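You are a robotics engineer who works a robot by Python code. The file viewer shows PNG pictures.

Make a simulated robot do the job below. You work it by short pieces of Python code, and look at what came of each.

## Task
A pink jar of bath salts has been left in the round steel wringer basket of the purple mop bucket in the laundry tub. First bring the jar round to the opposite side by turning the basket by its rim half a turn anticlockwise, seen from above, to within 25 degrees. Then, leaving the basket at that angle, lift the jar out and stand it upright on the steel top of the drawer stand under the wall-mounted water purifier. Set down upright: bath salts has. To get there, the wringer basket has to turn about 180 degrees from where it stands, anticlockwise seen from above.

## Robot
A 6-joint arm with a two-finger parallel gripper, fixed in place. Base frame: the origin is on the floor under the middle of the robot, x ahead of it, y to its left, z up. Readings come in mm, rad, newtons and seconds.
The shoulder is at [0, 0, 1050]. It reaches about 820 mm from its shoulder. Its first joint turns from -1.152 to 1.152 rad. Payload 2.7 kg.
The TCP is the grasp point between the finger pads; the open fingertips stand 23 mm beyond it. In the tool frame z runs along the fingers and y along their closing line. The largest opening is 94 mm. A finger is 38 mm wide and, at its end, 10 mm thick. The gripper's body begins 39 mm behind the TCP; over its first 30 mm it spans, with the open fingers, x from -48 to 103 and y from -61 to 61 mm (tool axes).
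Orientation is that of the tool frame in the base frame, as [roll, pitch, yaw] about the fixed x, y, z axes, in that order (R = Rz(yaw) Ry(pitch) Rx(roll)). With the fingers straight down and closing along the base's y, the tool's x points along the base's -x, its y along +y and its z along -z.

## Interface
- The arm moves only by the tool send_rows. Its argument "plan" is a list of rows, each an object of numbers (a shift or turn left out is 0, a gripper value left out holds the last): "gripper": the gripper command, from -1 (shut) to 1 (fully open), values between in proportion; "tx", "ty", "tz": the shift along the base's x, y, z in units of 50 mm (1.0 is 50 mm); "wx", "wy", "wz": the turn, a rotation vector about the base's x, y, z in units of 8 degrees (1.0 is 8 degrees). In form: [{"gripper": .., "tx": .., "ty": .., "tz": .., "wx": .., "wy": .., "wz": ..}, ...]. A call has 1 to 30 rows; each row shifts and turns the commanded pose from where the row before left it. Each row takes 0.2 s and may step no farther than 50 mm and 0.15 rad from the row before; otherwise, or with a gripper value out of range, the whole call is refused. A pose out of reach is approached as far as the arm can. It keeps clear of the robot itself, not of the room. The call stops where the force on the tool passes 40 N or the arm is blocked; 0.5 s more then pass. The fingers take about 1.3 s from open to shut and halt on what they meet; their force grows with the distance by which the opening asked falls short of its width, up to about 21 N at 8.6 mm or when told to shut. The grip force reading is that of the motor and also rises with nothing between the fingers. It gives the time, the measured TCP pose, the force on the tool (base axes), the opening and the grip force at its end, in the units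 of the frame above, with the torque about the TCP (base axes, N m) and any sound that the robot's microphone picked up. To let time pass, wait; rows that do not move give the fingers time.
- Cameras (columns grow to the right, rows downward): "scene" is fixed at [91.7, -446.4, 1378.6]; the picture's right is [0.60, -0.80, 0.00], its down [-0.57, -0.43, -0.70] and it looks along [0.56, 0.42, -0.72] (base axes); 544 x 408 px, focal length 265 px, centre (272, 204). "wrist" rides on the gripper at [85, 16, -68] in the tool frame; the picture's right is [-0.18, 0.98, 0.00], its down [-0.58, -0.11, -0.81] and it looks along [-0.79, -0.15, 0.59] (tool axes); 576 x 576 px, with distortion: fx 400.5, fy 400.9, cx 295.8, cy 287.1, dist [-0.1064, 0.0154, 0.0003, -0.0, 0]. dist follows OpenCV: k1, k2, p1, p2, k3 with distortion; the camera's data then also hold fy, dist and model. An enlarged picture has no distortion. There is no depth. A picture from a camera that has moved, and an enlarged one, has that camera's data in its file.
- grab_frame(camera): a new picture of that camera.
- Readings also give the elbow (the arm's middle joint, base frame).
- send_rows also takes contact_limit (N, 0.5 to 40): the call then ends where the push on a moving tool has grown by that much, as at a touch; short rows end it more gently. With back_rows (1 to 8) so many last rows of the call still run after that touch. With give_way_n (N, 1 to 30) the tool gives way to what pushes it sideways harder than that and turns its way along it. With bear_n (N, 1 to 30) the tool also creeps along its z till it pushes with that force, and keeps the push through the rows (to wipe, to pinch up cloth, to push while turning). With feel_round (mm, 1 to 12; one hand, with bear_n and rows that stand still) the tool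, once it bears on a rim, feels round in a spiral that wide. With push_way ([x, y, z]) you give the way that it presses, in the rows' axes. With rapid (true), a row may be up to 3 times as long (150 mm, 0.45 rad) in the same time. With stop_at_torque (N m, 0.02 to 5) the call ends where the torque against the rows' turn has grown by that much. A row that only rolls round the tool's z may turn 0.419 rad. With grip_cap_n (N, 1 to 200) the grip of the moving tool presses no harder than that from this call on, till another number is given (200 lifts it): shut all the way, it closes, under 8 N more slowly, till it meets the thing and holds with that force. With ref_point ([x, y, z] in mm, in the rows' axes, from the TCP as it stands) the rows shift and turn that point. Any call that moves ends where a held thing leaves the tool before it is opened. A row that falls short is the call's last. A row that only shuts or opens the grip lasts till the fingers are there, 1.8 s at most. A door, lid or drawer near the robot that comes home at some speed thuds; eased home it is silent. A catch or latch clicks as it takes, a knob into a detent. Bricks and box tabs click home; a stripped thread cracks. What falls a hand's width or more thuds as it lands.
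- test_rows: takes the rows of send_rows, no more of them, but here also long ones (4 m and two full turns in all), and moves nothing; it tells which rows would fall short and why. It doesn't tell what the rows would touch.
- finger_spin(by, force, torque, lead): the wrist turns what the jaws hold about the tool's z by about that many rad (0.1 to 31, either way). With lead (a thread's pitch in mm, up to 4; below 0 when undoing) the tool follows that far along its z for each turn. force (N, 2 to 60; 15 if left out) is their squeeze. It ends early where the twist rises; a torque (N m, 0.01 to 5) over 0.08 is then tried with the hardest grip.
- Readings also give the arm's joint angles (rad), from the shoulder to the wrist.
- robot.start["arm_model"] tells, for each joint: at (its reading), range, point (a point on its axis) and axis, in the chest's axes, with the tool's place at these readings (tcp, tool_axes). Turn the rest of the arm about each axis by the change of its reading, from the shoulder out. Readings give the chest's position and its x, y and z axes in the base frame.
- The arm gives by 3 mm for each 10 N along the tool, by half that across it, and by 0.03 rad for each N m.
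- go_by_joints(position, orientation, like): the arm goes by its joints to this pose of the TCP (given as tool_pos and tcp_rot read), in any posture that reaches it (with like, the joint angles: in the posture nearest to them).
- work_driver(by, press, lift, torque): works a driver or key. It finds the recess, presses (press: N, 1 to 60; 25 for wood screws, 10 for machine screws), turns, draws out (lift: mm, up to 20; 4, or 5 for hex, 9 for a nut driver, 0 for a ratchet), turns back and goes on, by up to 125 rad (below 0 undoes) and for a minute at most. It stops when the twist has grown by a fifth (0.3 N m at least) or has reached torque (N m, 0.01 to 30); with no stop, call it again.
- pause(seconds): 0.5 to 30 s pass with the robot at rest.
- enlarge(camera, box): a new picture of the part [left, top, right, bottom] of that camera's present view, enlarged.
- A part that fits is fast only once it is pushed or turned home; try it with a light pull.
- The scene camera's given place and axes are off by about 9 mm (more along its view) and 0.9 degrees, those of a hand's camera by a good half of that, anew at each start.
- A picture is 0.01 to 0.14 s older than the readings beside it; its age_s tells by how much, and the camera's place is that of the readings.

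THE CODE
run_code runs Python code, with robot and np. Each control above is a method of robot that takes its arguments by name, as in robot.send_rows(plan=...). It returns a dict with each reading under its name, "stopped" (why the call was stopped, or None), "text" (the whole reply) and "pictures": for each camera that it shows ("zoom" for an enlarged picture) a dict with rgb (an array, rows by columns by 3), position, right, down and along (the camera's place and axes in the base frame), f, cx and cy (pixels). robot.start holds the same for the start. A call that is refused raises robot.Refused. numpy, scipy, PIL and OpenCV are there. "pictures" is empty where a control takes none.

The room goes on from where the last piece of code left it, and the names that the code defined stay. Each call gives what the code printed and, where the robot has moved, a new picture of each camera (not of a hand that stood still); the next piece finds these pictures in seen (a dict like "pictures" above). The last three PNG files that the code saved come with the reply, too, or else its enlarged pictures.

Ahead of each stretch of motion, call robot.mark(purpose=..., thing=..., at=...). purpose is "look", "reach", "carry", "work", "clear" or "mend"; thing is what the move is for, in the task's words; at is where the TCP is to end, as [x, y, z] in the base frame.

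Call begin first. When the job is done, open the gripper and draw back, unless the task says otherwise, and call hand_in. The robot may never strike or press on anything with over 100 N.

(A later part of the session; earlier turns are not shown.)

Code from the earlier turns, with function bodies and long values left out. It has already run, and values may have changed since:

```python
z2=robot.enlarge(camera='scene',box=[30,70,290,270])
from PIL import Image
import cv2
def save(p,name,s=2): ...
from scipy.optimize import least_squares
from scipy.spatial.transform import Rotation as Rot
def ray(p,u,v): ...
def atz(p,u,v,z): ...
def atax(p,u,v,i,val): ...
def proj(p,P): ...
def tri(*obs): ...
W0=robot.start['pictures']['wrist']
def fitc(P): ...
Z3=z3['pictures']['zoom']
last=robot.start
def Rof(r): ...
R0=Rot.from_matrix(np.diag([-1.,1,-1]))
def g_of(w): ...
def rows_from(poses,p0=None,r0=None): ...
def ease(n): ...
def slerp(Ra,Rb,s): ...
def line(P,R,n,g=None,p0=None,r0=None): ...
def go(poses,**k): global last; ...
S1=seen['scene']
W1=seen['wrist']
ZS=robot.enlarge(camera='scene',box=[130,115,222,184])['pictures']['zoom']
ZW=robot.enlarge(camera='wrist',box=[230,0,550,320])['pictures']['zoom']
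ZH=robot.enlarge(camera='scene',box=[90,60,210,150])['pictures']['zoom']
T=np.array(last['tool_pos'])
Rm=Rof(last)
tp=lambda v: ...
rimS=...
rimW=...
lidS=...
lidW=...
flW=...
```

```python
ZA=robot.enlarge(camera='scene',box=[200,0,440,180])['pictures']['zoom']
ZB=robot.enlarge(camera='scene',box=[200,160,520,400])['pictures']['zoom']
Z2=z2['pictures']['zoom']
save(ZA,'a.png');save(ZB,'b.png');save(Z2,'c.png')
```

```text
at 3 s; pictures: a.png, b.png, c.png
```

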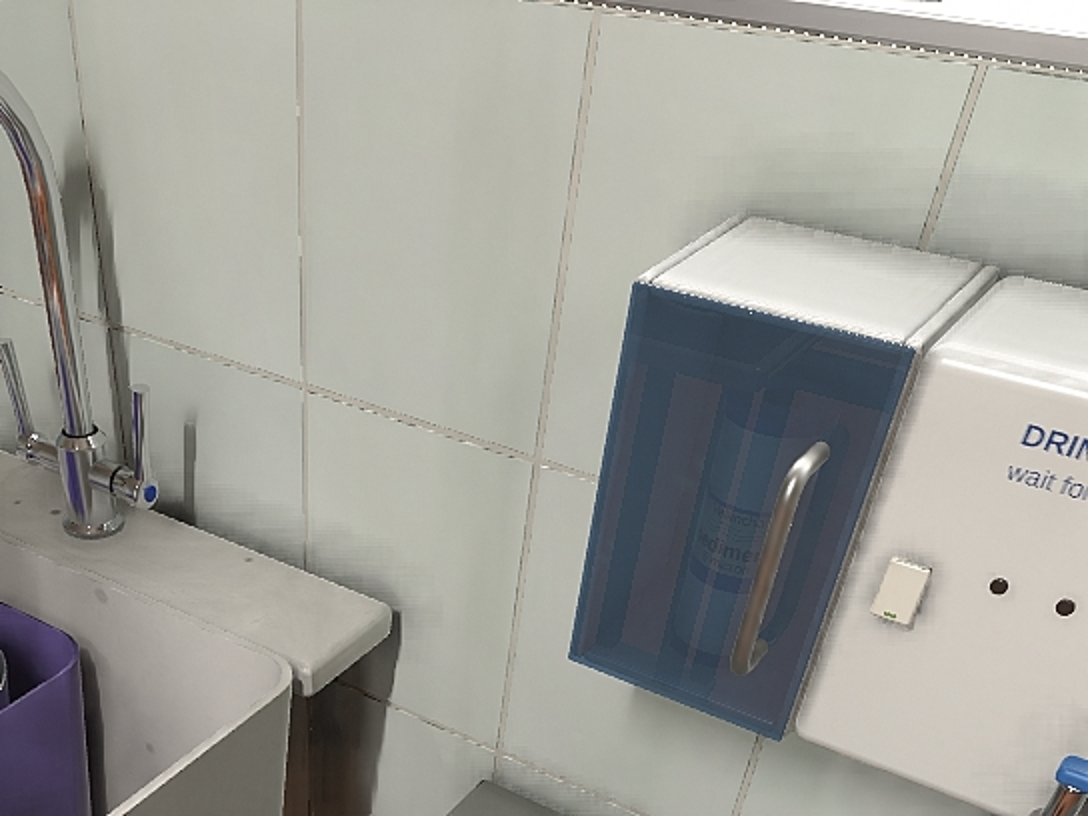

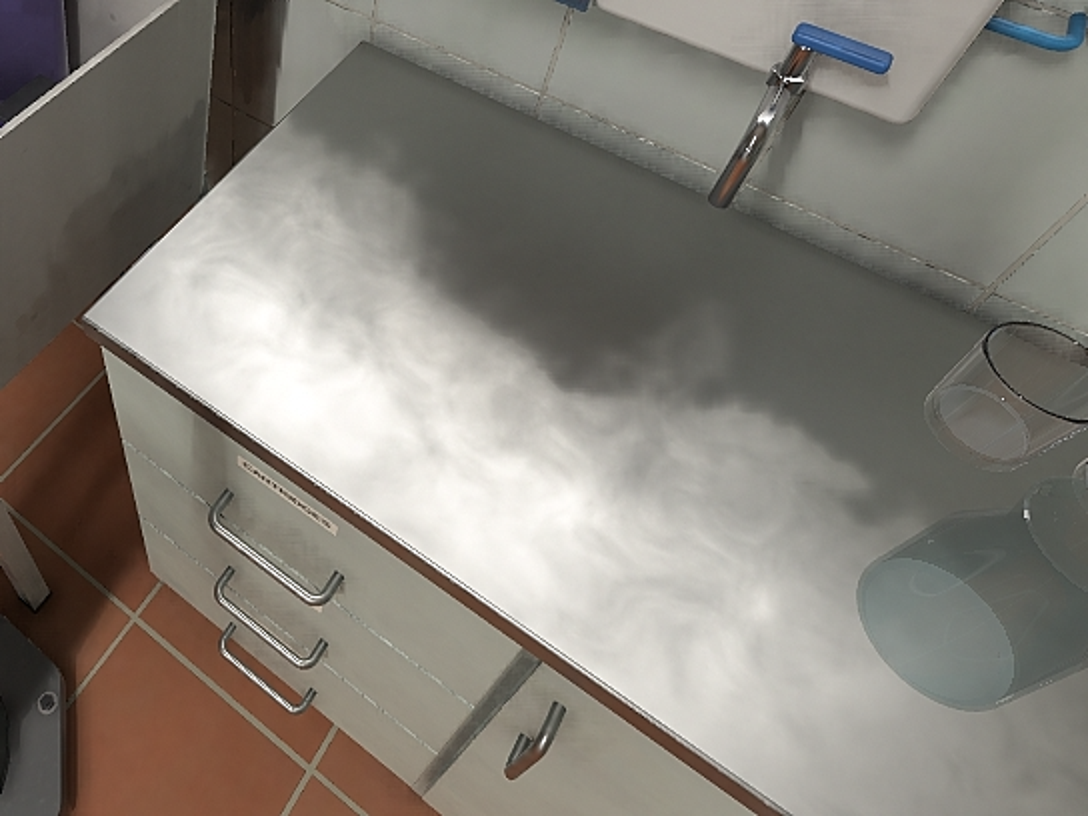

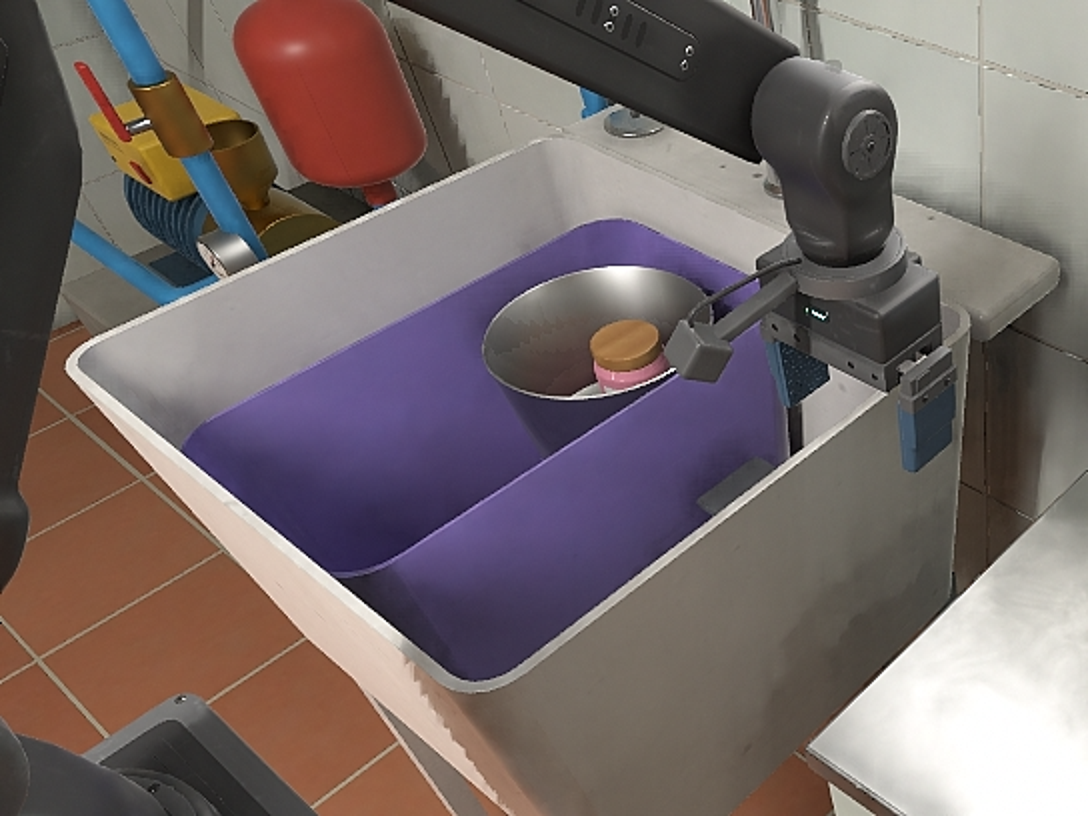

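```python
pose0=(np.array(robot.start['tool_pos']),Rof(robot.start));pose1=(T.copy(),Rm)
for p in (W0,): p['pose']=pose0
for p in (W1,ZW): p['pose']=pose1
init=dict(sp=[0,0,0],sr=[0,0,0],wp=[0,0,0],wr=[0,0,0],yaw=[0],rim=[500,330,825,90],lid=[520,330,800,27],fl=[720,70],
  stand=[345,790,-87,745],wall=[800,-90,200,750,300],fin=[48,57,19,23],scr=[50,30,21,-44],fs=[10,-65,-30],tub=[-5,890],buck=[225,450,620,835,0])
keys=list(init)
def unpack(x):
    d={};i=0
    for k in keys: n=len(init[k]);d[k]=x[i:i+n];i+=n
    return d
def corr(p,d):
    q=dict(p)
    if 'pose' in p:
        Rt=p['pose'][1];dp=Rt.apply(d['wp']);dr=Rot.from_rotvec(Rt.apply(d['wr'])*1e-3)
    else: dp=d['sp'];dr=Rot.from_rotvec(np.array(d['sr'])*1e-3)
    q['position']=p['position']+dp
    for k in('right','down','along'): q[k]=dr.apply(np.array(p[k]))
    return q
extra=[]
def res(x,verbose=False):
    d=unpack(x);out=[];cache={}
    def C(p):
        if id(p) not in cache: cache[id(p)]=corr(p,d)
        return cache[id(p)]
    def add(n,r):
        r=np.ravel(r);out.append(r)
        if verbose: print(n,np.round(r,1))
    def pt(n,p,P,uv,s=2): add(n,(proj(C(p),P)*2-np.array(uv))/s)
    def ln(n,p,P,D,uv,s=2):
        c=C(p);nn=np.cross(np.array(P)-c['position'],D);nn/=np.linalg.norm(nn)
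        add(n,[ray(c,u/2,v/2)[1]@nn*2*p['f']/s for u,v in uv])
    def circ(n,p,c4,uv,s=2):
        c=C(p);P=np.array([atz(c,u,v,c4[2]) for u,v in uv]);a=np.arctan2(P[:,1]-c4[1],P[:,0]-c4[0])
        f=lambda a:proj(c,np.c_[c4[0]+c4[3]*np.cos(a),c4[1]+c4[3]*np.sin(a),np.full(len(a),c4[2])])
        q=f(a);t=f(a+1e-3)-q;t/=np.linalg.norm(t,axis=1)[:,None];e=uv-q
        add(n,(e[:,0]*t[:,1]-e[:,1]*t[:,0])*2/s)
    add('prior',np.r_[d['sp']/8,d['sr']/12,d['wp']/4,d['wr']/7,d['yaw']/20,(d['fin']-[47.1,57,19,23])/[1.5,1.5,.7,.7]])
    Y=Rot.from_rotvec([0,0,d['yaw'][0]*1e-3]);ex,ey,ez=Y.apply(np.eye(3))
    t0=lambda v:pose0[0]+pose0[1].apply(v);t1=lambda v:pose1[0]+pose1[1].apply(v)
    a,b,w,z=d['fin'];F=[[w,-b,z],[-w,-b,z],[w,a,z],[-w,a,z]]
    pt('f0',Z2,t0(F),[(907,473),(951,443),(787,408),(829,380)],2.5)
    pt('f1',ZH,t1(F),[(490,716),(594,664),(315,613),(409,567)],4)
    pt('fw',W0,t0([[w,-a,z],[-w,-a,z],[w,a,z],[-w,a,z]]),[(230,385),(339,548),(944,277),(907,472)],4)
    a,b,sx,sz=d['scr'];F=[[sx,-a,sz],[sx,-b,sz],[sx,b,sz],[sx,a,sz]]
    pt('s0',Z2,t0(F),[(874,377),(850,364),(797,337),(776,326)],1.5)
    pt('s1',ZH,t1(F),[(359,506),(326,489),(247,449),(216,433)])
    pt('sw',W0,t0(F),[(44,884),(236,883),(838,857),(1114,832)],3)
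    a,b,c_=d['fs'];F=[[a,b,c_],[-a,b,c_]]
    pt('fs0',Z2,t0(F),[(918,394),(941,379)],1.5);pt('fs1',ZH,t1(F),[(469,553),(526,527)],1.5)
    wx,wy,dy,wz,dz=d['wall'];G=lambda i,j:Y.apply([wx,wy+i*dy,wz+j*dz])
    pt('wa',ZA,[G(1,1),G(0,1),G(0,0),G(2,1)],[(305,386),(538,461),(499,751),(112,326)])
    pt('wb',ZB,[G(0,0),G(-1,0),G(-3,0)],[(374,20),(543,94),(987,291)])
    pt('ww',W0,[G(0,0),G(-1,0)],[(641,638),(343,662)])
    ln('ww1',W0,G(0,-1),ey,[(650,373),(810,352)]);ln('ww2',W0,G(0,-2),ey,[(640,215),(780,196)])
    ln('wv',W0,G(0,0),ez,[(645,745)]);ln('wv2',W0,G(-1,0),ez,[(323,768)])
    ln('wfloor',W0,Y.apply([wx,0,0]),ey,[(632,114),(750,94)],3)
    ln('v1',ZA,G(1,0),ez,[(299,0),(307,565)]);ln('v0',ZA,G(0,0),ez,[(597,12)]);ln('v-1',ZA,G(-1,0),ez,[(983,65),(923,248)]);ln('v2',ZA,G(2,0),ez,[(72,0)])
    x0,x1,y0,z=d['stand'];A=Y.apply([x0,y0,z]);B=Y.apply([x1,y0,z])
    pt('st',ZB,[A,B],[(84,318),(361,41)]);ln('sf',ZB,A,ey,[(790,815)]);ln('sb',ZB,B,ey,[(985,322)])
    pt('stw',W0,[B],[(651,594)],3);ln('slw',W0,B,ex,[(523,0)]);ln('sbw',W0,B,ey,[(335,623),(10,665)],3)
    A=Y.apply([400,*d['tub']]);ln('tub',Z2,A,ex,[(530,668),(800,455)],3);ln('tubw',W0,A,ex,[(972,0),(940,250),(876,600)],6)
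    y0,y1,x1,z,yb=d['buck'];bx,by,_=Rot.from_rotvec([0,0,yb*1e-3]).apply(np.eye(3))
    ln('b0',ZS,[500,y0,z],bx,[(345,812),(950,417)]);ln('b1',ZS,[500,y1,z],bx,[(10,357),(440,133)]);ln('b2',ZS,[x1,330,z],by,[(680,137),(960,275)],3)
    ln('b0w',W1,[500,y0,z],bx,[(248,10),(480,536)],3);ln('b2w',ZW,[x1,330,z],by,[(300,1072),(780,1021)],3)
    circ('rimS',ZS,d['rim'],rimS,3);circ('rimW',ZW,d['rim'],rimW,3);circ('lidS',ZS,d['lid'],lidS,3);circ('lidW',ZW,d['lid'],lidW,3)
    circ('fl',ZW,np.r_[d['rim'][:2],d['fl']],flW,3)
    for e in extra: e(d,pt,ln,circ)
    return np.concatenate(out)
sol=least_squares(res,np.concatenate([np.array(init[k],float) for k in keys]),loss='soft_l1')
D=unpack(sol.x);res(sol.x,True)
sd=unpack(np.sqrt(np.diag(np.linalg.pinv(sol.jac.T@sol.jac))))
for k in keys: print(k,D[k],sd[k])
```

```text
prior [-1.4 -1.7  0.5 -0.9  1.1  0.1 -1.  -0.2  0.6  0.1  1.1 -0.8  0.   1.
 -1.3 -0.2 -0.1]
f0 [ 1.8 -0.4 -0.4 -1.3  1.2 -0.3  0.2 -0.6]
f1 [ 1.8 -0.   0.2  0.4  0.1  0.3  0.8  0.4]
fw [ 0.4 -0.3  0.5 -0.5  0.4 -0.2  0.6  2. ]
s0 [-0.4 -0.9  0.   0.1 -0.9  0.1 -1.2  0.4]
s1 [ 0.4  0.3  0.1  0.1  0.3 -0.3  0.2 -0.4]
sw [-0.  -0.1 -0.2  0.  -0.3 -0.1 -0.1  0.2]
fs0 [2.2 1.7 1.4 0.2]
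fs1 [-0.9  0.1 -2.  -0. ]
wa [-0.   0.4 -0.2  0.2 -0.1  0.6 -0.5 -0.6]
wb [ 0.   0.1 -0.4  0.1  0.2 -0.3]
ww [-0.3 -0.3  0.5  1.3]
ww1 [-0.1 -0.1]
ww2 [-0.2  0.7]
wv [-0.3]
wv2 [0.]
wfloor [-0.2 -0.4]
v1 [-0.5 -0.1]
v0 [-0.2]
v-1 [-0.   0.2]
v2 [0.4]
st [-0.5 -0.7  1.5 -0.3]
sf [0.1]
sb [0.1]
stw [ 0.2 -0.6]
slw [-0.2]
sbw [-0.4  2.3]
tub [ 0.6 -0.7]
tubw [ 0.  -0.3  0.4]
b0 [ 0.3 -0.3]
b1 [ 0.2 -0.2]
b2 [ 0.4 -0.9]
b0w [-0.4  0.5]
b2w [ 0.6 -0.2]
rimS [ 0.6  0.2 -0.2 -0.2  0.1  0.   0.3 -0.1 -0.1 -0.1 -0.4  0.3  0.5  0.3
 -0.2 -0.2 -0.2  0.3  0.1 -0.2]
rimW [ 1.2 -0.1 -0.3 -0.6 -0.3  0.2 -0.2 -0.5 -0.   0.   0.1  0.3  0.3  0.2
  0.2 -0.7  0.1  0.1 -0.3 -0.1 -0.1  0.3 -0.5 -0.4  0.4]
lidS [ 0.2 -0.4 -0.4 -0.2 -0.3 -0.1  0.4 -0.  -0.5 -0.3 -0.3  0.  -0.3]
lidW [-0.2 -0.8 -0.3  0.3  0.5  0.3  0.4 -0.1 -0.3 -0.1 -0.2  0.   0.7  0.9]
fl [ 0.4  0.1 -0.1  0.7  0.1 -0.7 -0.6  1.   0.1 -0.4 -0.3]
sp [-11.495 -13.935   4.295] [2.41  1.166 2.037]
sr [-10.882  13.468   1.538] [1.375 2.451 2.055]
wp [-4.14  -0.822  2.585] [0.871 0.334 1.16 ]
wr [ 0.787  7.763 -5.284] [1.771 2.289 3.398]
yaw [0.577] [2.873]
rim [530.928 348.366 781.401 104.266] [1.082 0.736 1.253 0.359]
lid [553.02  348.042 755.272  32.74 ] [1.23  0.842 1.381 0.238]
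fl [659.969  87.814] [2.138 0.573]
stand [338.801 799.16  -92.816 716.174] [2.259 5.591 1.57  3.821]
wall [ 800.751 -101.401  200.065  748.692  251.597] [2.572 2.254 0.976 2.063 1.259]
fin [48.584 55.082 18.835 22.937] [0.623 1.536 0.378 0.695]
scr [ 39.357  21.597  27.275 -49.042] [0.421 0.265 0.772 1.109]
fs [  9.997 -59.271 -32.523] [0.565 1.804 1.101]
tub [  4.754 855.535] [3.085 5.714]
buck [214.216 479.854 658.844 799.98   -0.535] [0.931 1.828 1.982 1.367 5.416]
at 3 s; pictures: none, as the robot has not moved
```

```python
cA,cH,c2,c3=[corr(p,D) for p in (ZA,ZH,Z2,Z3)]
print('deck at wall',atax(cA,300/2,570/2,0,800))
for z in (850,860,870): print('tap base',atz(cA,94/2,522/2,z),'tub',[atz(c2,u/2,v/2,z) for u,v in[(300,245),(250,510),(700,490)]],atz(cA,150/2,595/2,z))
for y in (275,285,295): print('spout',atax(cH,690/2,168/2,1,y),atax(c3,292/2,205/2,1,y),atax(c3,535/2,200/2,1,y))
AM=robot.start['arm_model'];CH=np.array(robot.start['chest position'])
def fk(q):
    R=np.eye(3);t=np.zeros(3);pts=[]
    for i in range(7):
        p=np.array(AM['point'][i]);a=np.array(AM['axis'][i]);pts.append(R@p+t+CH)
        Ri=Rot.from_rotvec(a*(q[i]-AM['at'][i])).as_matrix()
        t=t+R@(p-Ri@p);R=R@Ri
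    return R@np.array(AM['tcp'])+t+CH,Rot.from_matrix(R@np.array(AM['tool_axes']).T),np.array(pts)
def ik(P,R,q0):
    f=lambda x:(lambda o:np.r_[o[0]-P,200*(o[1]*R.inv()).as_rotvec()])(fk(np.insert(x,2,0)))
    s=least_squares(f,np.delete(q0,2));return np.insert(s.x,2,0),np.linalg.norm(s.fun)
print(fk(last['joint angles'])[0],last['tool_pos'])
def rimpose(th,al,be,c,r,zr,depth=17,up=0):
    th=np.radians(th);u=np.array([np.cos(th),np.sin(th),0])
    R=Rot.from_rotvec([0,0,th-np.pi/2])*Rot.from_rotvec([-np.radians(al),0,0])*Rot.from_rotvec([0,-np.radians(be),0])*R0
    wall=np.array([0,0,1.])*np.cos(np.radians(al))+u*np.sin(np.radians(al))
    return np.r_[c,zr]+r*u-R.apply([0,0,23-depth])+up*wall,R
q=np.array(last['joint angles'])
for s in np.linspace(0,1,10):
    th=109+180*s;be=17-15*s
    P,R=rimpose(th,6,be,D['rim'][:2],D['rim'][3],D['rim'][2]);q,e=ik(P,R,q)
    print(round(th),round(be),P,q,round(e,1),fk(q)[2][5])
```

```text
deck at wall [800.    106.392 845.172]
tap base [747.772 296.248 850.   ] tub [array([398.482, 577.119, 850.   ]), array([194.484, 278.428, 850.   ]), array([396.289,  42.861, 850.   ])] [689.331 175.65  850.   ]
tap base [735.245 282.051 860.   ] tub [array([392.51 , 557.651, 860.   ]), array([192.339, 264.565, 860.   ]), array([390.358,  33.418, 860.   ])] [677.901 163.715 860.   ]
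tap base [722.717 267.853 870.   ] tub [array([386.537, 538.182, 870.   ]), array([190.195, 250.702, 870.   ]), array([384.426,  23.976, 870.   ])] [666.47 151.78 870.  ]
spout [ 539.2    275.    1063.634] [ 549.418  275.    1158.434] [ 723.782  275.    1123.008]
spout [ 545.442  285.    1059.293] [ 555.799  285.    1155.381] [ 732.534  285.    1119.473]
spout [ 551.684  295.    1054.951] [ 562.179  295.    1152.329] [ 741.286  295.    1115.939]
[414.718 300.577 965.733] [414.9, 299.5, 965.7]
109 17 [495.128 446.948 787.108] [-0.864  1.461  0.     0.575 -0.299  0.92   0.676] 0.0 [442.023 446.901 950.705]
129 15 [463.698 428.868 787.156] [-0.86   1.248  0.     1.009 -0.244  0.652  0.342] 0.0 [417.458 413.788 952.137]
149 14 [440.302 401.166 787.2  ] [-0.834  1.133  0.     1.236 -0.108  0.521 -0.121] 0.0 [404.395 375.386 953.423]
169 12 [427.738 367.154 787.238] [-0.784  1.064  0.     1.363  0.068  0.485 -0.662] 0.0 [403.632 335.442 954.562]
189 10 [427.505 330.896 787.272] [-0.714  1.03   0.     1.417  0.199  0.519 -1.187] 0.0 [414.831 297.668 955.555]
209 9 [439.631 296.726 787.3  ] [-0.637  1.03   0.     1.408  0.245  0.595 -1.644] 0.0 [436.615 265.427 956.402]
229 7 [462.667 268.726 787.324] [-0.566  1.062  0.     1.333  0.231  0.695 -2.04 ] 0.0 [466.746 241.469 957.102]
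249 5 [493.859 250.243 787.343] [-0.511  1.128  0.     1.188  0.191  0.814 -2.4  ] 0.0 [502.348 227.744 957.654]
269 4 [529.481 243.484 787.356] [-0.476  1.234  0.     0.962  0.15   0.958 -2.739] 0.0 [540.161 225.281 958.057]
289 2 [565.276 249.257 787.365] [-0.462  1.412  0.     0.59   0.118  1.163 -3.062] 0.0 [576.818 234.143 958.31 ]
at 3 s; pictures: none, as the robot has not moved
```

```python
TH0,TH1,AL,B0,B1=102,281,5,19.5,6
c,r,zr=D['rim'][:2],D['rim'][3]-0.8,D['rim'][2]
q=np.array(last['joint angles']);ps=[rimpose(TH0,AL,B0,c,r-2,zr,up=55)]
for s in np.linspace(0,1,10):
    ps.append(rimpose(TH0+(TH1-TH0)*s,AL,B0+(B1-B0)*s,c,r,zr))
for P,R in ps:
    q,e=ik(P,R,q);print(P,q,round(e,1),'cam',P+R.apply([85,16,-68]))
print(robot.test_rows(plan=rows_from(ps))['text'])
```

```text
[506.774 452.37  841.827] [-0.864  1.408  0.     0.517 -0.321  1.016  0.782] 0.0 cam [402.236 449.628 876.022]
[507.355 449.637 787.036] [-0.86   1.557  0.     0.389 -0.325  0.994  0.786] 0.0 cam [402.817 446.895 821.231]
[474.433 435.659 787.086] [-0.86   1.279  0.     0.954 -0.287  0.65   0.496] 0.0 cam [377.763 398.229 823.951]
[448.195 411.354 787.133] [-0.839  1.154  0.     1.2   -0.137  0.497  0.033] 0.0 cam [370.488 344.229 826.64 ]
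[431.746 379.596 787.175] [-0.792  1.079  0.     1.333  0.088  0.458 -0.544] 0.0 cam [381.641 291.164 829.298]
[427.03  344.144 787.213] [-0.723  1.04   0.     1.393  0.261  0.505 -1.101] 0.0 cam [409.739 245.112 831.921]
[434.605 309.191 787.248] [-0.646  1.035  0.     1.392  0.321  0.598 -1.564] 0.0 cam [451.373 211.262 834.509]
[453.574 278.873 787.279] [-0.574  1.063  0.     1.328  0.299  0.715 -1.949] 0.0 cam [501.625 193.328 837.06 ]
[481.692 256.775 787.305] [-0.518  1.124  0.     1.194  0.24   0.846 -2.29 ] 0.0 cam [554.667 193.152 839.571]
[515.634 245.51  787.328] [-0.482  1.223  0.     0.984  0.176  0.996 -2.611] 0.0 cam [604.443 210.519 842.042]
[551.385 246.411 787.346] [-0.467  1.386  0.     0.646  0.121  1.19  -2.921] 0.0 cam [645.362 243.225 844.47 ]
every row is in reach
at 3 s; pictures: scene, wrist
```

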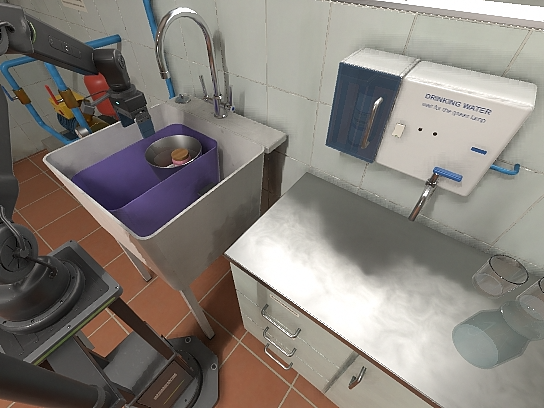

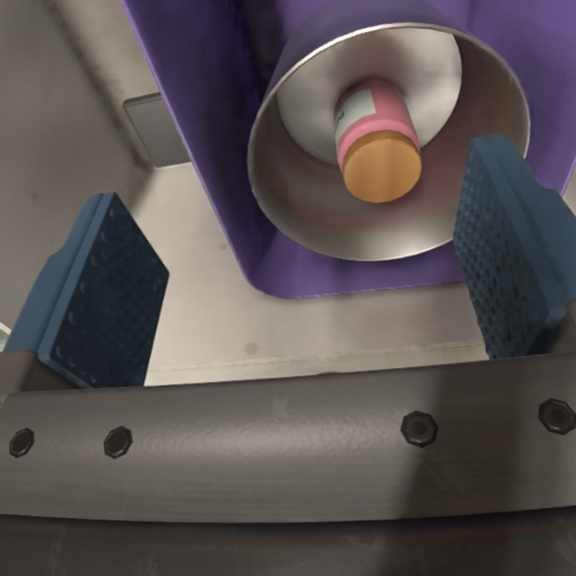

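```python
B0=20
Pg,Rg=rimpose(TH0,AL,B0,c,r-2,zr,depth=15)
P,R=rimpose(TH0,AL,B0,c,r-2,zr,depth=15,up=52)
robot.mark(purpose='reach',thing='rim of the wringer basket',at=Pg.tolist())
go(line(P,R,10,g=g_of(18)))
W2=last['pictures'].get('wrist') or robot.grab_frame(camera='wrist')['pictures']['wrist']
pose2=(np.array(last['tool_pos']),Rof(last));W2['pose']=pose2
ZS2=robot.enlarge(camera='scene',box=[120,105,212,174])['pictures']['zoom']
def circle3(c4,n=72):
    a=np.linspace(0,2*np.pi,n,endpoint=False);return np.c_[c4[0]+c4[3]*np.cos(a),c4[1]+c4[3]*np.sin(a),np.full(n,c4[2])]
def overlay(p,name,sets,s=2):
    im=cv2.resize(p['rgb'],None,fx=s,fy=s,interpolation=cv2.INTER_CUBIC);cc=corr(p,D)
    for P in sets:
        P=np.atleast_2d(P);P=P[(P-cc['position'])@cc['along']>20]
        for u,v in proj(cc,P)*s:
            if abs(u)<5000 and abs(v)<5000: cv2.circle(im,(int(round(u)),int(round(v))),2,(0,255,0),-1)
    Image.fromarray(im).save(name)
def tips(pose,w): return np.array([pose[0]+pose[1].apply([a,b*(w/2+1.5),23]) for a in(19,-19) for b in (1,-1)])
bk=np.array([[x,D['buck'][1],D['buck'][3]] for x in range(400,630,10)])
sets=[circle3(D['rim']),circle3(D['lid'],24),tips(pose2,last['width']),bk]
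overlay(W2,'a.png',sets);overlay(ZS2,'b.png',sets)
```

```text
clock: 5.2
tool_pos: [505.3, 450.7, 840.4]
tcp_rot: [-3.048, 0.345, -2.903]
force: [0.0, 0.4, 0.5]
ft_torque: [0.05, -0.05, 0.01]
width: 17.8
finger_force: 0.0
joint angles: [-0.866, 1.395, 0.0, 0.553, -0.33, 0.991, 0.798]
elbow: [209.8, 245.3, 1077.7]
joints allow a turn about the tool's z of: [2.094, -3.665]
chest position: [-0.3, 1.0, 1049.0]
chest axes: [[1.0, 0.0, 0.0], [0.0, 1.0, 0.0], [0.0, 0.0, 1.0]]
at 5 s; pictures: scene, wrist, a.png, b.png
```

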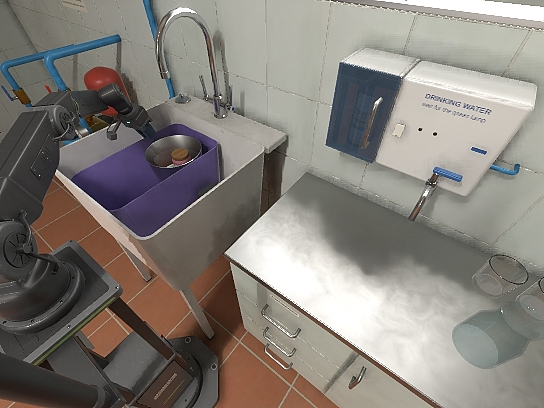

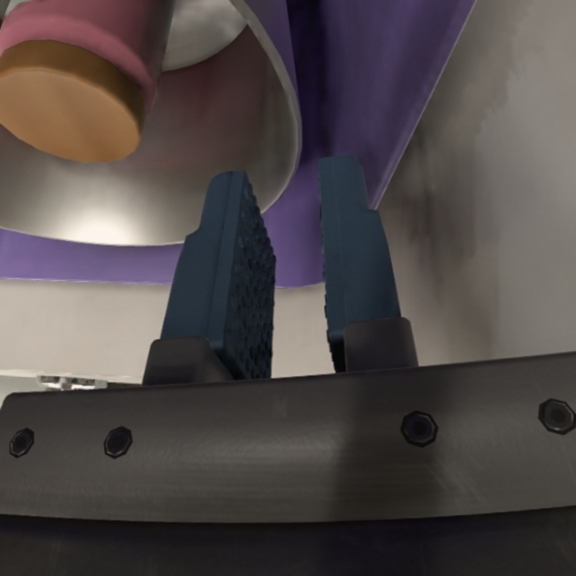

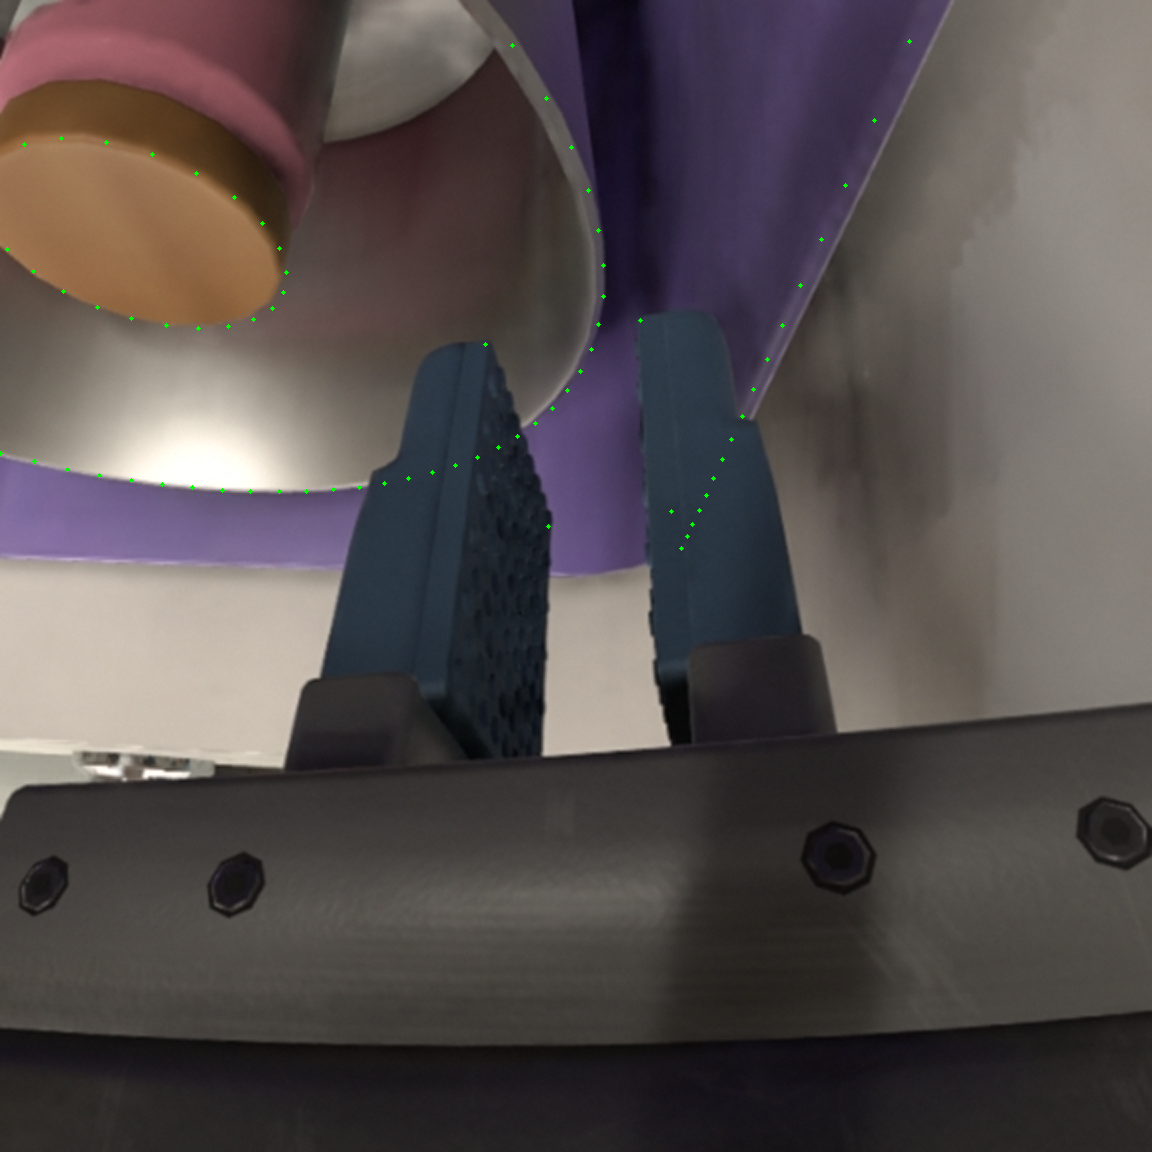

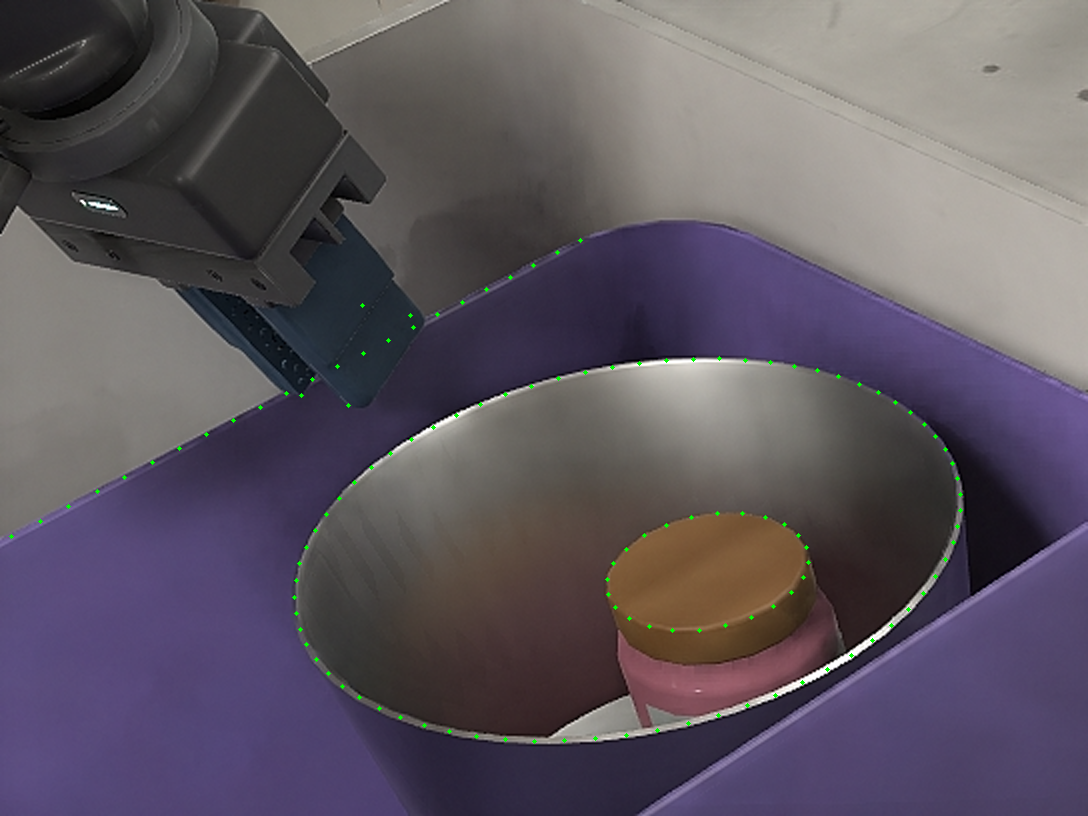

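```python
rimW2=np.array([(472,0),(506,47),(541,100),(567,149),(585,192),(598,266),(595,324),(577,371),(549,407),(360,486),(279,490),(193,487),(99,474),(5,455)])/2
lidW2=np.array([(24,143),(61,137),(106,141),(152,155),(195,174),(232,199),(259,225),(280,272),(270,305),(228,323),(166,322),(97,304),(33,269)])/2
def e2(d,pt,ln,circ):
    circ('rimW2',W2,d['rim'],rimW2,2.5);circ('lidW2',W2,d['lid'],lidW2,3)
    y0,y1,x1,z,yb=d['buck'];bx,by,_=Rot.from_rotvec([0,0,yb*1e-3]).apply(np.eye(3))
    ln('b1w',W2,[500,y1,z],bx,[(945,0),(750,412)],3);ln('b2w2',W2,[x1,330,z],by,[(5,556),(330,568)],3)
extra.append(e2)
sol=least_squares(res,sol.x,loss='soft_l1');D=unpack(sol.x)
for k in ('rim','lid','fl','buck','stand','tub'): print(k,D[k])
c,r,zr=D['rim'][:2],D['rim'][3]-0.8,D['rim'][2]
jar0=D['lid'].copy()
Pg,Rg=rimpose(TH0,AL,B0,c,r-0.5,zr,depth=15);print(Pg)
go(line(Pg,Rg,6),contact_limit=6);
```

```text
rim [531.012 347.731 781.406 104.043]
lid [552.993 347.418 755.23   32.513]
fl [660.316  87.554]
buck [214.212 481.538 659.531 798.993  -2.232]
stand [338.96  798.769 -93.148 716.424]
tub [  4.329 855.477]
[506.838 448.301 788.895]
clock: 7.8
tool_pos: [509.0, 449.5, 789.0]
tcp_rot: [-3.055, 0.35, -2.896]
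force: [-0.2, 1.0, -0.1]
ft_torque: [0.01, 0.01, -0.01]
width: 17.8
finger_force: 0.0
joint angles: [-0.86, 1.536, 0.0, 0.431, -0.335, 0.962, 0.796]
elbow: [209.5, 243.9, 1030.4]
joints allow a turn about the tool's z of: [2.269, -3.665]
chest position: [-0.3, 1.0, 1049.0]
chest axes: [[1.0, 0.0, 0.0], [0.0, 1.0, 0.0], [0.0, 0.0, 1.0]]
at 8 s; pictures: scene, wrist
```

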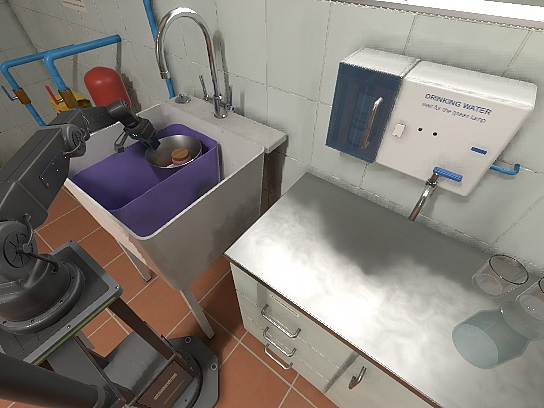

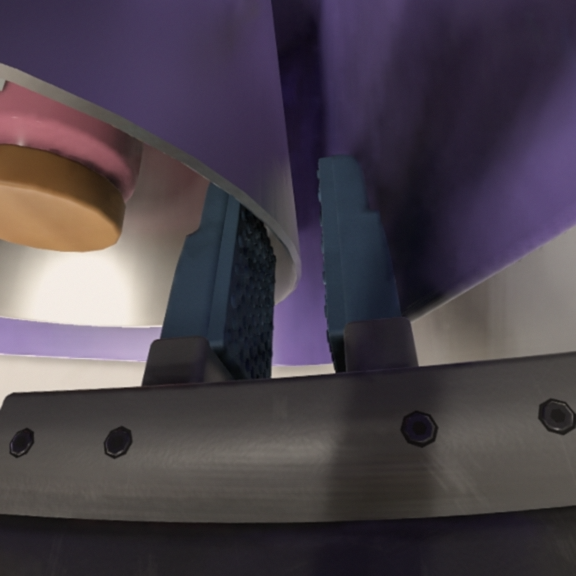

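```python
last=robot.send_rows(plan=[dict(gripper=-1),dict(),dict()],grip_cap_n=9);print(last['text'])
```

```text
clock: 9.3
tool_pos: [509.2, 448.0, 790.4]
tcp_rot: [-3.038, 0.347, -2.905]
force: [-2.5, -7.7, 1.2]
mean force: [-1.24, -4.99, 0.86]
ft_torque: [-0.17, -0.03, -0.4]
width: 8.3
finger_force: 12.8
joint angles: [-0.86, 1.557, 0.0, 0.387, -0.342, 1.0, 0.801]
elbow: [207.1, 242.1, 1025.2]
joints allow a turn about the tool's z of: [2.269, -3.665]
chest position: [-0.4, 0.9, 1049.0]
chest axes: [[1.0, 0.0, 0.0001], [0.0, 1.0, 0.0001], [-0.0001, -0.0001, 1.0]]
at 9 s; pictures: scene, wrist
```

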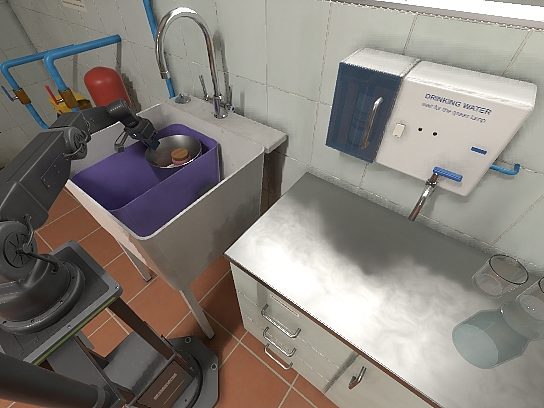

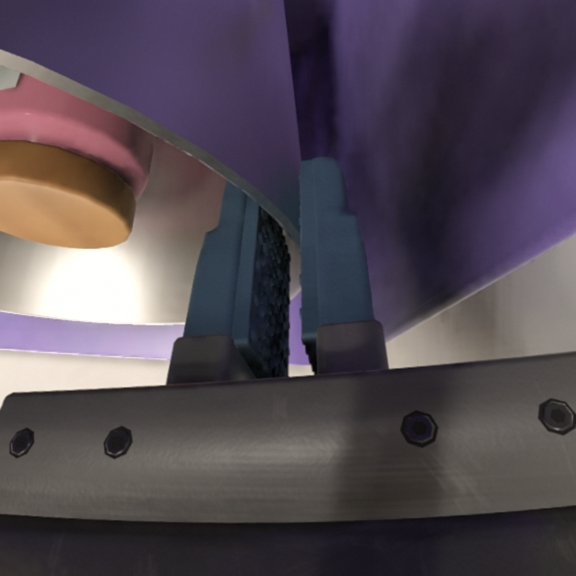

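```python
r=101.3;AL=5.5
def arcpose(s,**k): return rimpose(TH0+(TH1-TH0)*s,AL,B0+(B1-B0)*s,c,r,zr,depth=15,**k)
robot.mark(purpose='work',thing='wringer basket, turned by its rim half a turn anticlockwise',at=arcpose(1)[0].tolist())
ss=np.cumsum([2,4,5,6,6,6,6,6,6,5,4,3])/179
ps=[arcpose(s) for s in ss]
last=robot.send_rows(plan=rows_from(ps,p0=[508.0,449.8,788.6],r0=Rot.from_euler('xyz',[-3.053,0.348,-2.899])));print(last['text'])
cmd=ps[-1];s_now=ss[-1];print(cmd[0],cmd[1].as_euler('xyz'))
def jar_at(deg):
    v=Rot.from_rotvec([0,0,np.radians(deg)]).apply(np.r_[jar0[:2]-c,0]);return np.r_[c+v[:2],jar0[2:]]
ZS3=robot.enlarge(camera='scene',box=[130,115,222,184])['pictures']['zoom']
overlay(ZS3,'a.png',[circle3(D['rim']),circle3(jar_at(179*s_now),24),bk])
```

```text
clock: 12.1
tool_pos: [433.9, 380.1, 790.2]
tcp_rot: [-3.036, 0.274, -1.884]
force: [0.8, -3.3, 1.6]
ft_torque: [-0.02, -0.12, -0.3]
width: 7.7
finger_force: 10.4
joint angles: [-0.796, 1.073, 0.0, 1.347, 0.059, 0.431, -0.497]
elbow: [205.7, 209.3, 1179.1]
joints allow a turn about the tool's z of: [3.491, -2.443]
chest position: [-0.3, 0.9, 1049.0]
chest axes: [[1.0, 0.0, 0.0], [0.0, 1.0, 0.0001], [0.0, -0.0001, 1.0]]
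[433.841 378.945 789.083] [-3.042  0.267 -1.876]
at 12 s; pictures: scene, wrist, a.png
```

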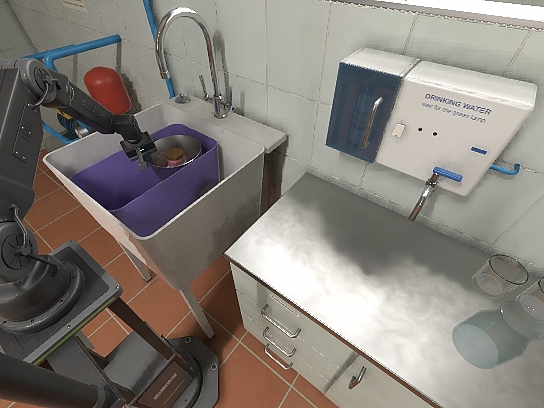

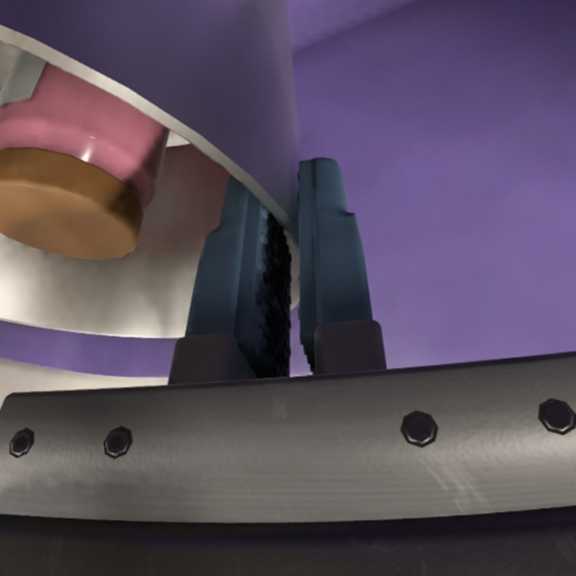

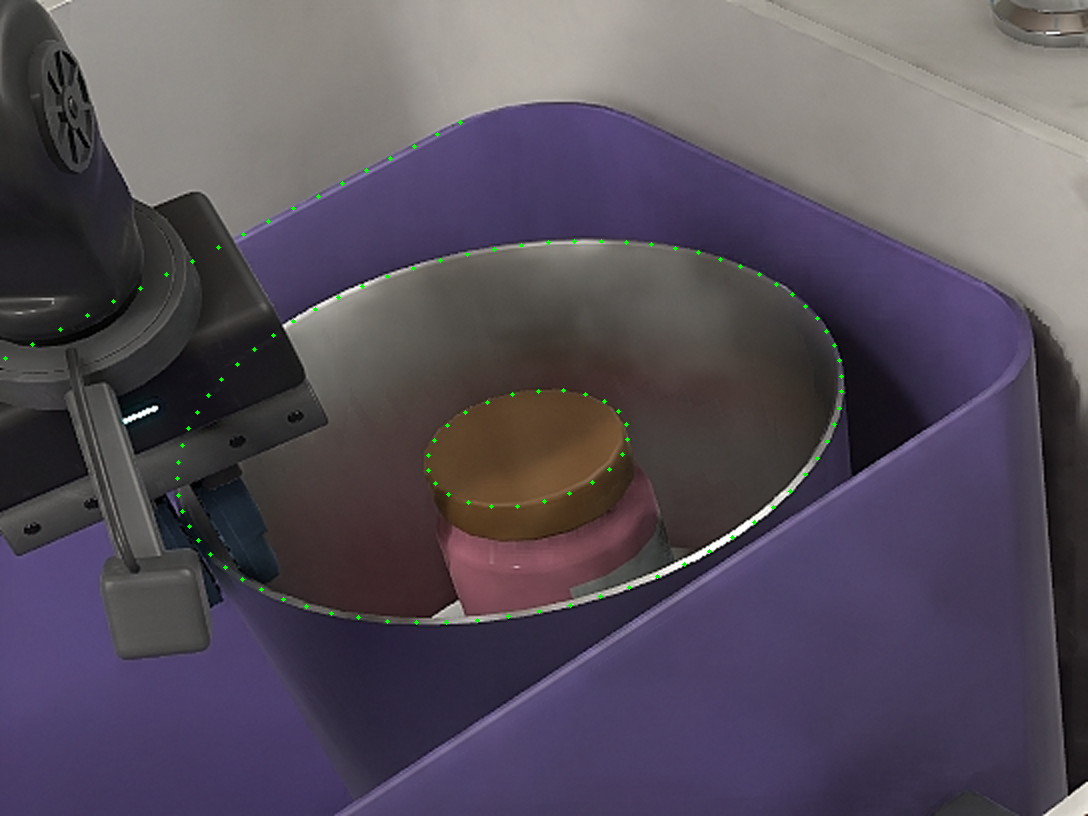

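```python
st=np.array([2,4,5]+[6]*16+[5,4,3,1]);ss=s_now+np.cumsum(st)/st.sum()*(1-s_now)
ps=[arcpose(s) for s in ss]
rows=rows_from(ps,p0=cmd[0],r0=cmd[1])
t=robot.test_rows(plan=rows)['text'];print(t)
if 'every row' in t:
    last=robot.send_rows(plan=rows);print(last['text'])
    cmd=ps[-1];print(cmd[0],cmd[1].as_euler('xyz'))
    ZS4=robot.enlarge(camera='scene',box=[130,105,242,189])['pictures']['zoom']
    overlay(ZS4,'a.png',[circle3(D['rim']),circle3(jar_at(179),24),bk])
    W4=robot.grab_frame(camera='wrist')['pictures']['wrist'];W4['pose']=(np.array(last['tool_pos']),Rof(last))
    overlay(W4,'b.png',[circle3(D['rim']),circle3(jar_at(179),24)])
```

```text
every row is in reach
clock: 17.4
tool_pos: [544.6, 247.2, 787.0]
tcp_rot: [-3.016, 0.065, 0.118]
force: [-1.0, 1.0, 0.3]
ft_torque: [-0.07, -0.12, 0.13]
width: 7.1
finger_force: 10.4
joint angles: [-0.466, 1.311, 0.0, 0.805, 0.161, 1.049, -2.869]
elbow: [281.9, 141.8, 1103.9]
joints allow a turn about the tool's z of: [5.76, 0.0]
chest position: [-0.3, 1.0, 1049.0]
chest axes: [[1.0, 0.0, 0.0], [0.0, 1.0, 0.0], [0.0, 0.0, 1.0]]
stops so far: 1, the hardest at 46 N
stopped in row 23: the force on the tool passed its limit at 46 N (the readings are from after the stop); the commanded pose is now the measured one
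[551.308 247.703 789.325] [-3.045  0.104  0.202]
at 17 s; hardest force stop 46 N; pictures: scene, wrist, a.png, b.png
```

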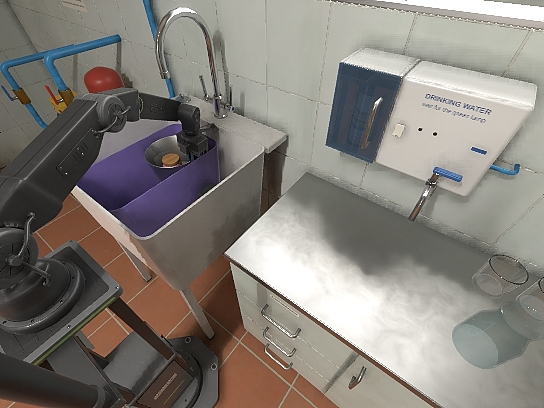

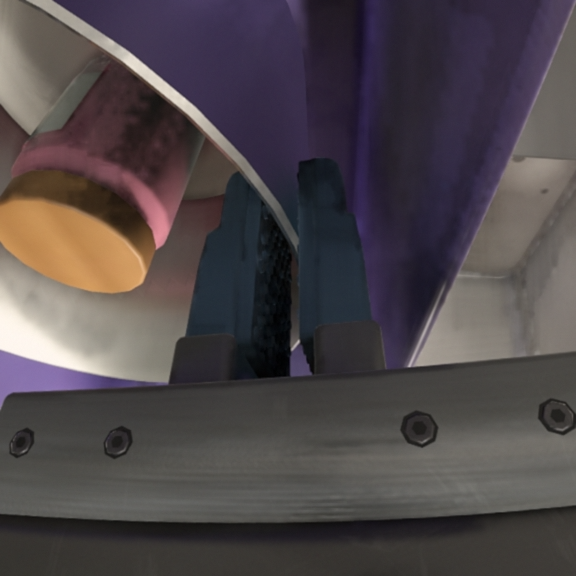

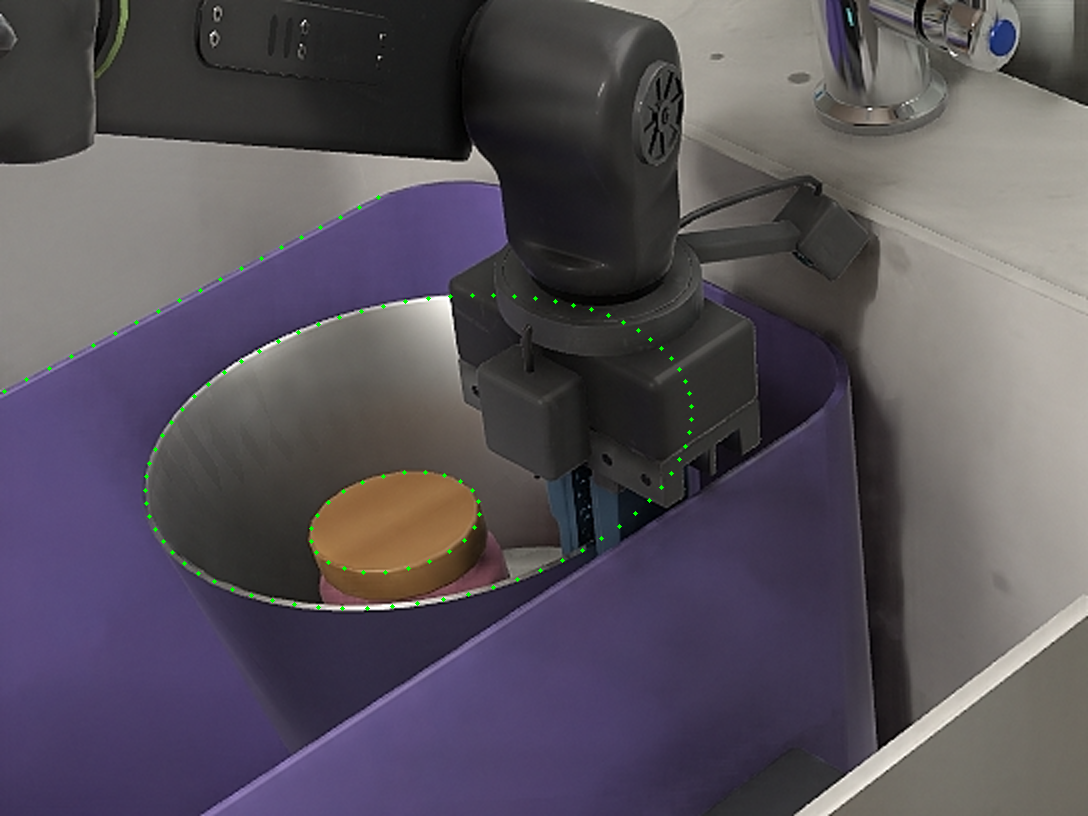

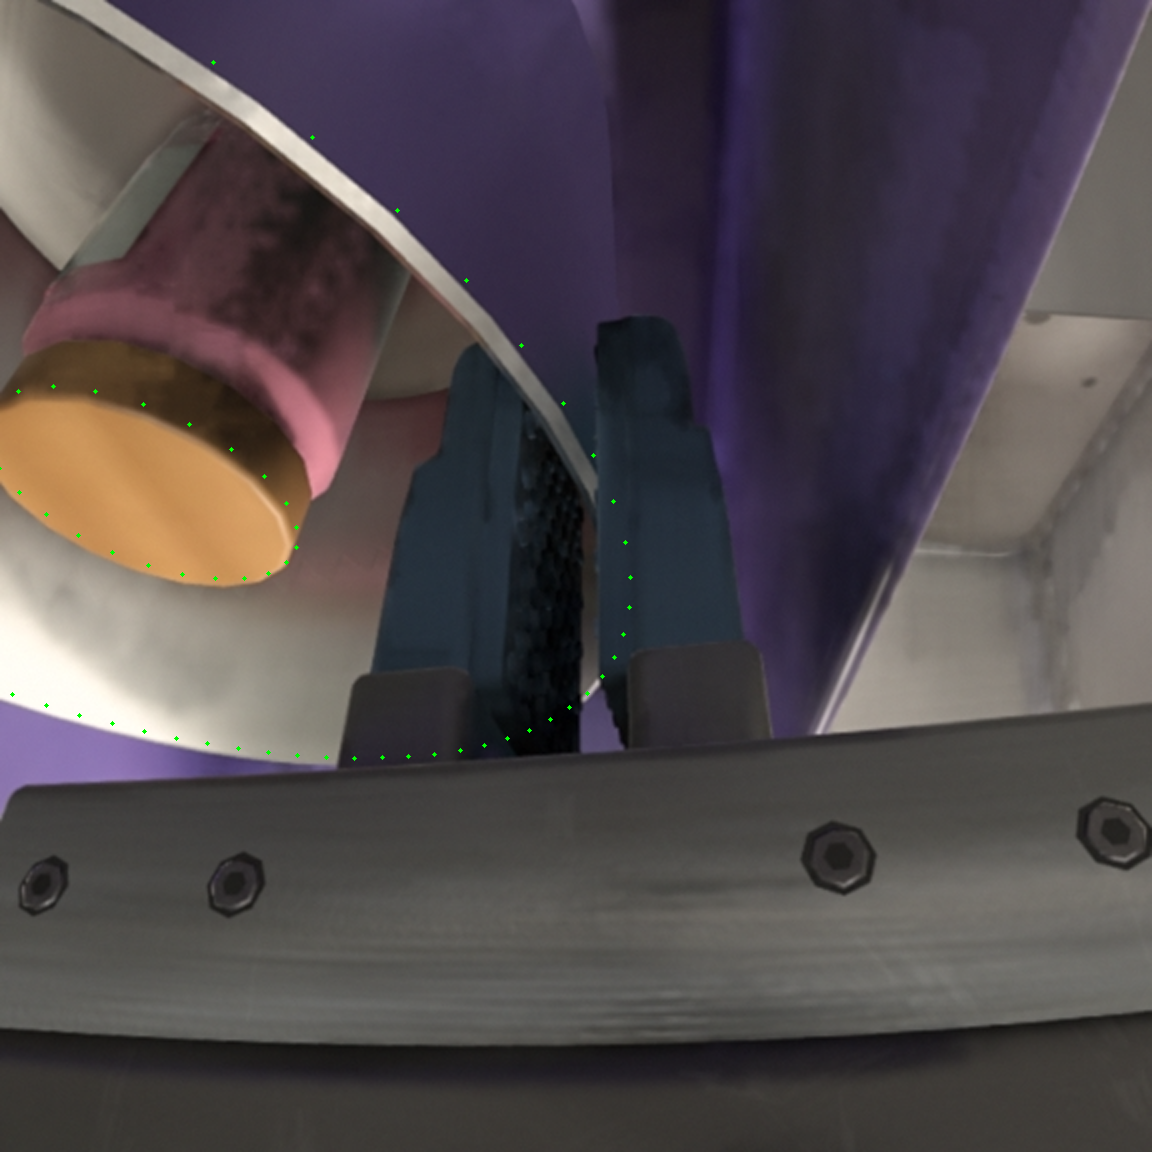

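```python
ZS5=robot.enlarge(camera='scene',box=[130,115,222,184])['pictures']['zoom']
def lidmask(p):
    h=cv2.cvtColor(p['rgb'],cv2.COLOR_RGB2HSV)
    m=((h[...,0]>9)&(h[...,0]<22)&(h[...,1]>115)&(h[...,2]>60)).astype(np.uint8)
    n,l,s,ce=cv2.connectedComponentsWithStats(cv2.morphologyEx(m,cv2.MORPH_OPEN,np.ones((5,5))));i=1+np.argmax(s[1:,4]);return ce[i],s[i]
for p in (ZS,ZS3,ZS5):
    ce,s=lidmask(p);P=atz(corr(p,D),*ce,747.5);print(ce,s,P,np.degrees(np.arctan2(*(P[:2]-c)[::-1])),np.linalg.norm(P[:2]-c))
print('tcp angle',np.degrees(np.arctan2(*(np.array(last['tool_pos'][:2])-c)[::-1]))%360)
j=jar0
overlay(ZW,'a.png',[circle3([j[0],j[1],z,rr],36) for z,rr in[(755,32.5),(740,33),(725,37),(661,36)]])
overlay(ZS,'b.png',[circle3([j[0],j[1],z,rr],36) for z,rr in[(755,32.5),(740,33),(725,37)]])
save(robot.enlarge(camera='scene',box=[185,105,245,150])['pictures']['zoom'],'c.png')
```

```text
[295.033 234.721] [ 245  198  100   75 5893] [552.517 349.663 747.5  ] 5.134239588622903 21.59146434676519
[262.247 231.667] [ 213  196  100   74 5653] [541.674 369.975 747.5  ] 64.39167578725267 24.667198420749607
[240.426 266.52 ] [ 189  229  103   77 6217] [508.327 350.97  747.5  ] 171.87354835058125 22.915206245276334
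tcp angle 277.697462351955
at 17 s; pictures: a.png, b.png, c.png
```

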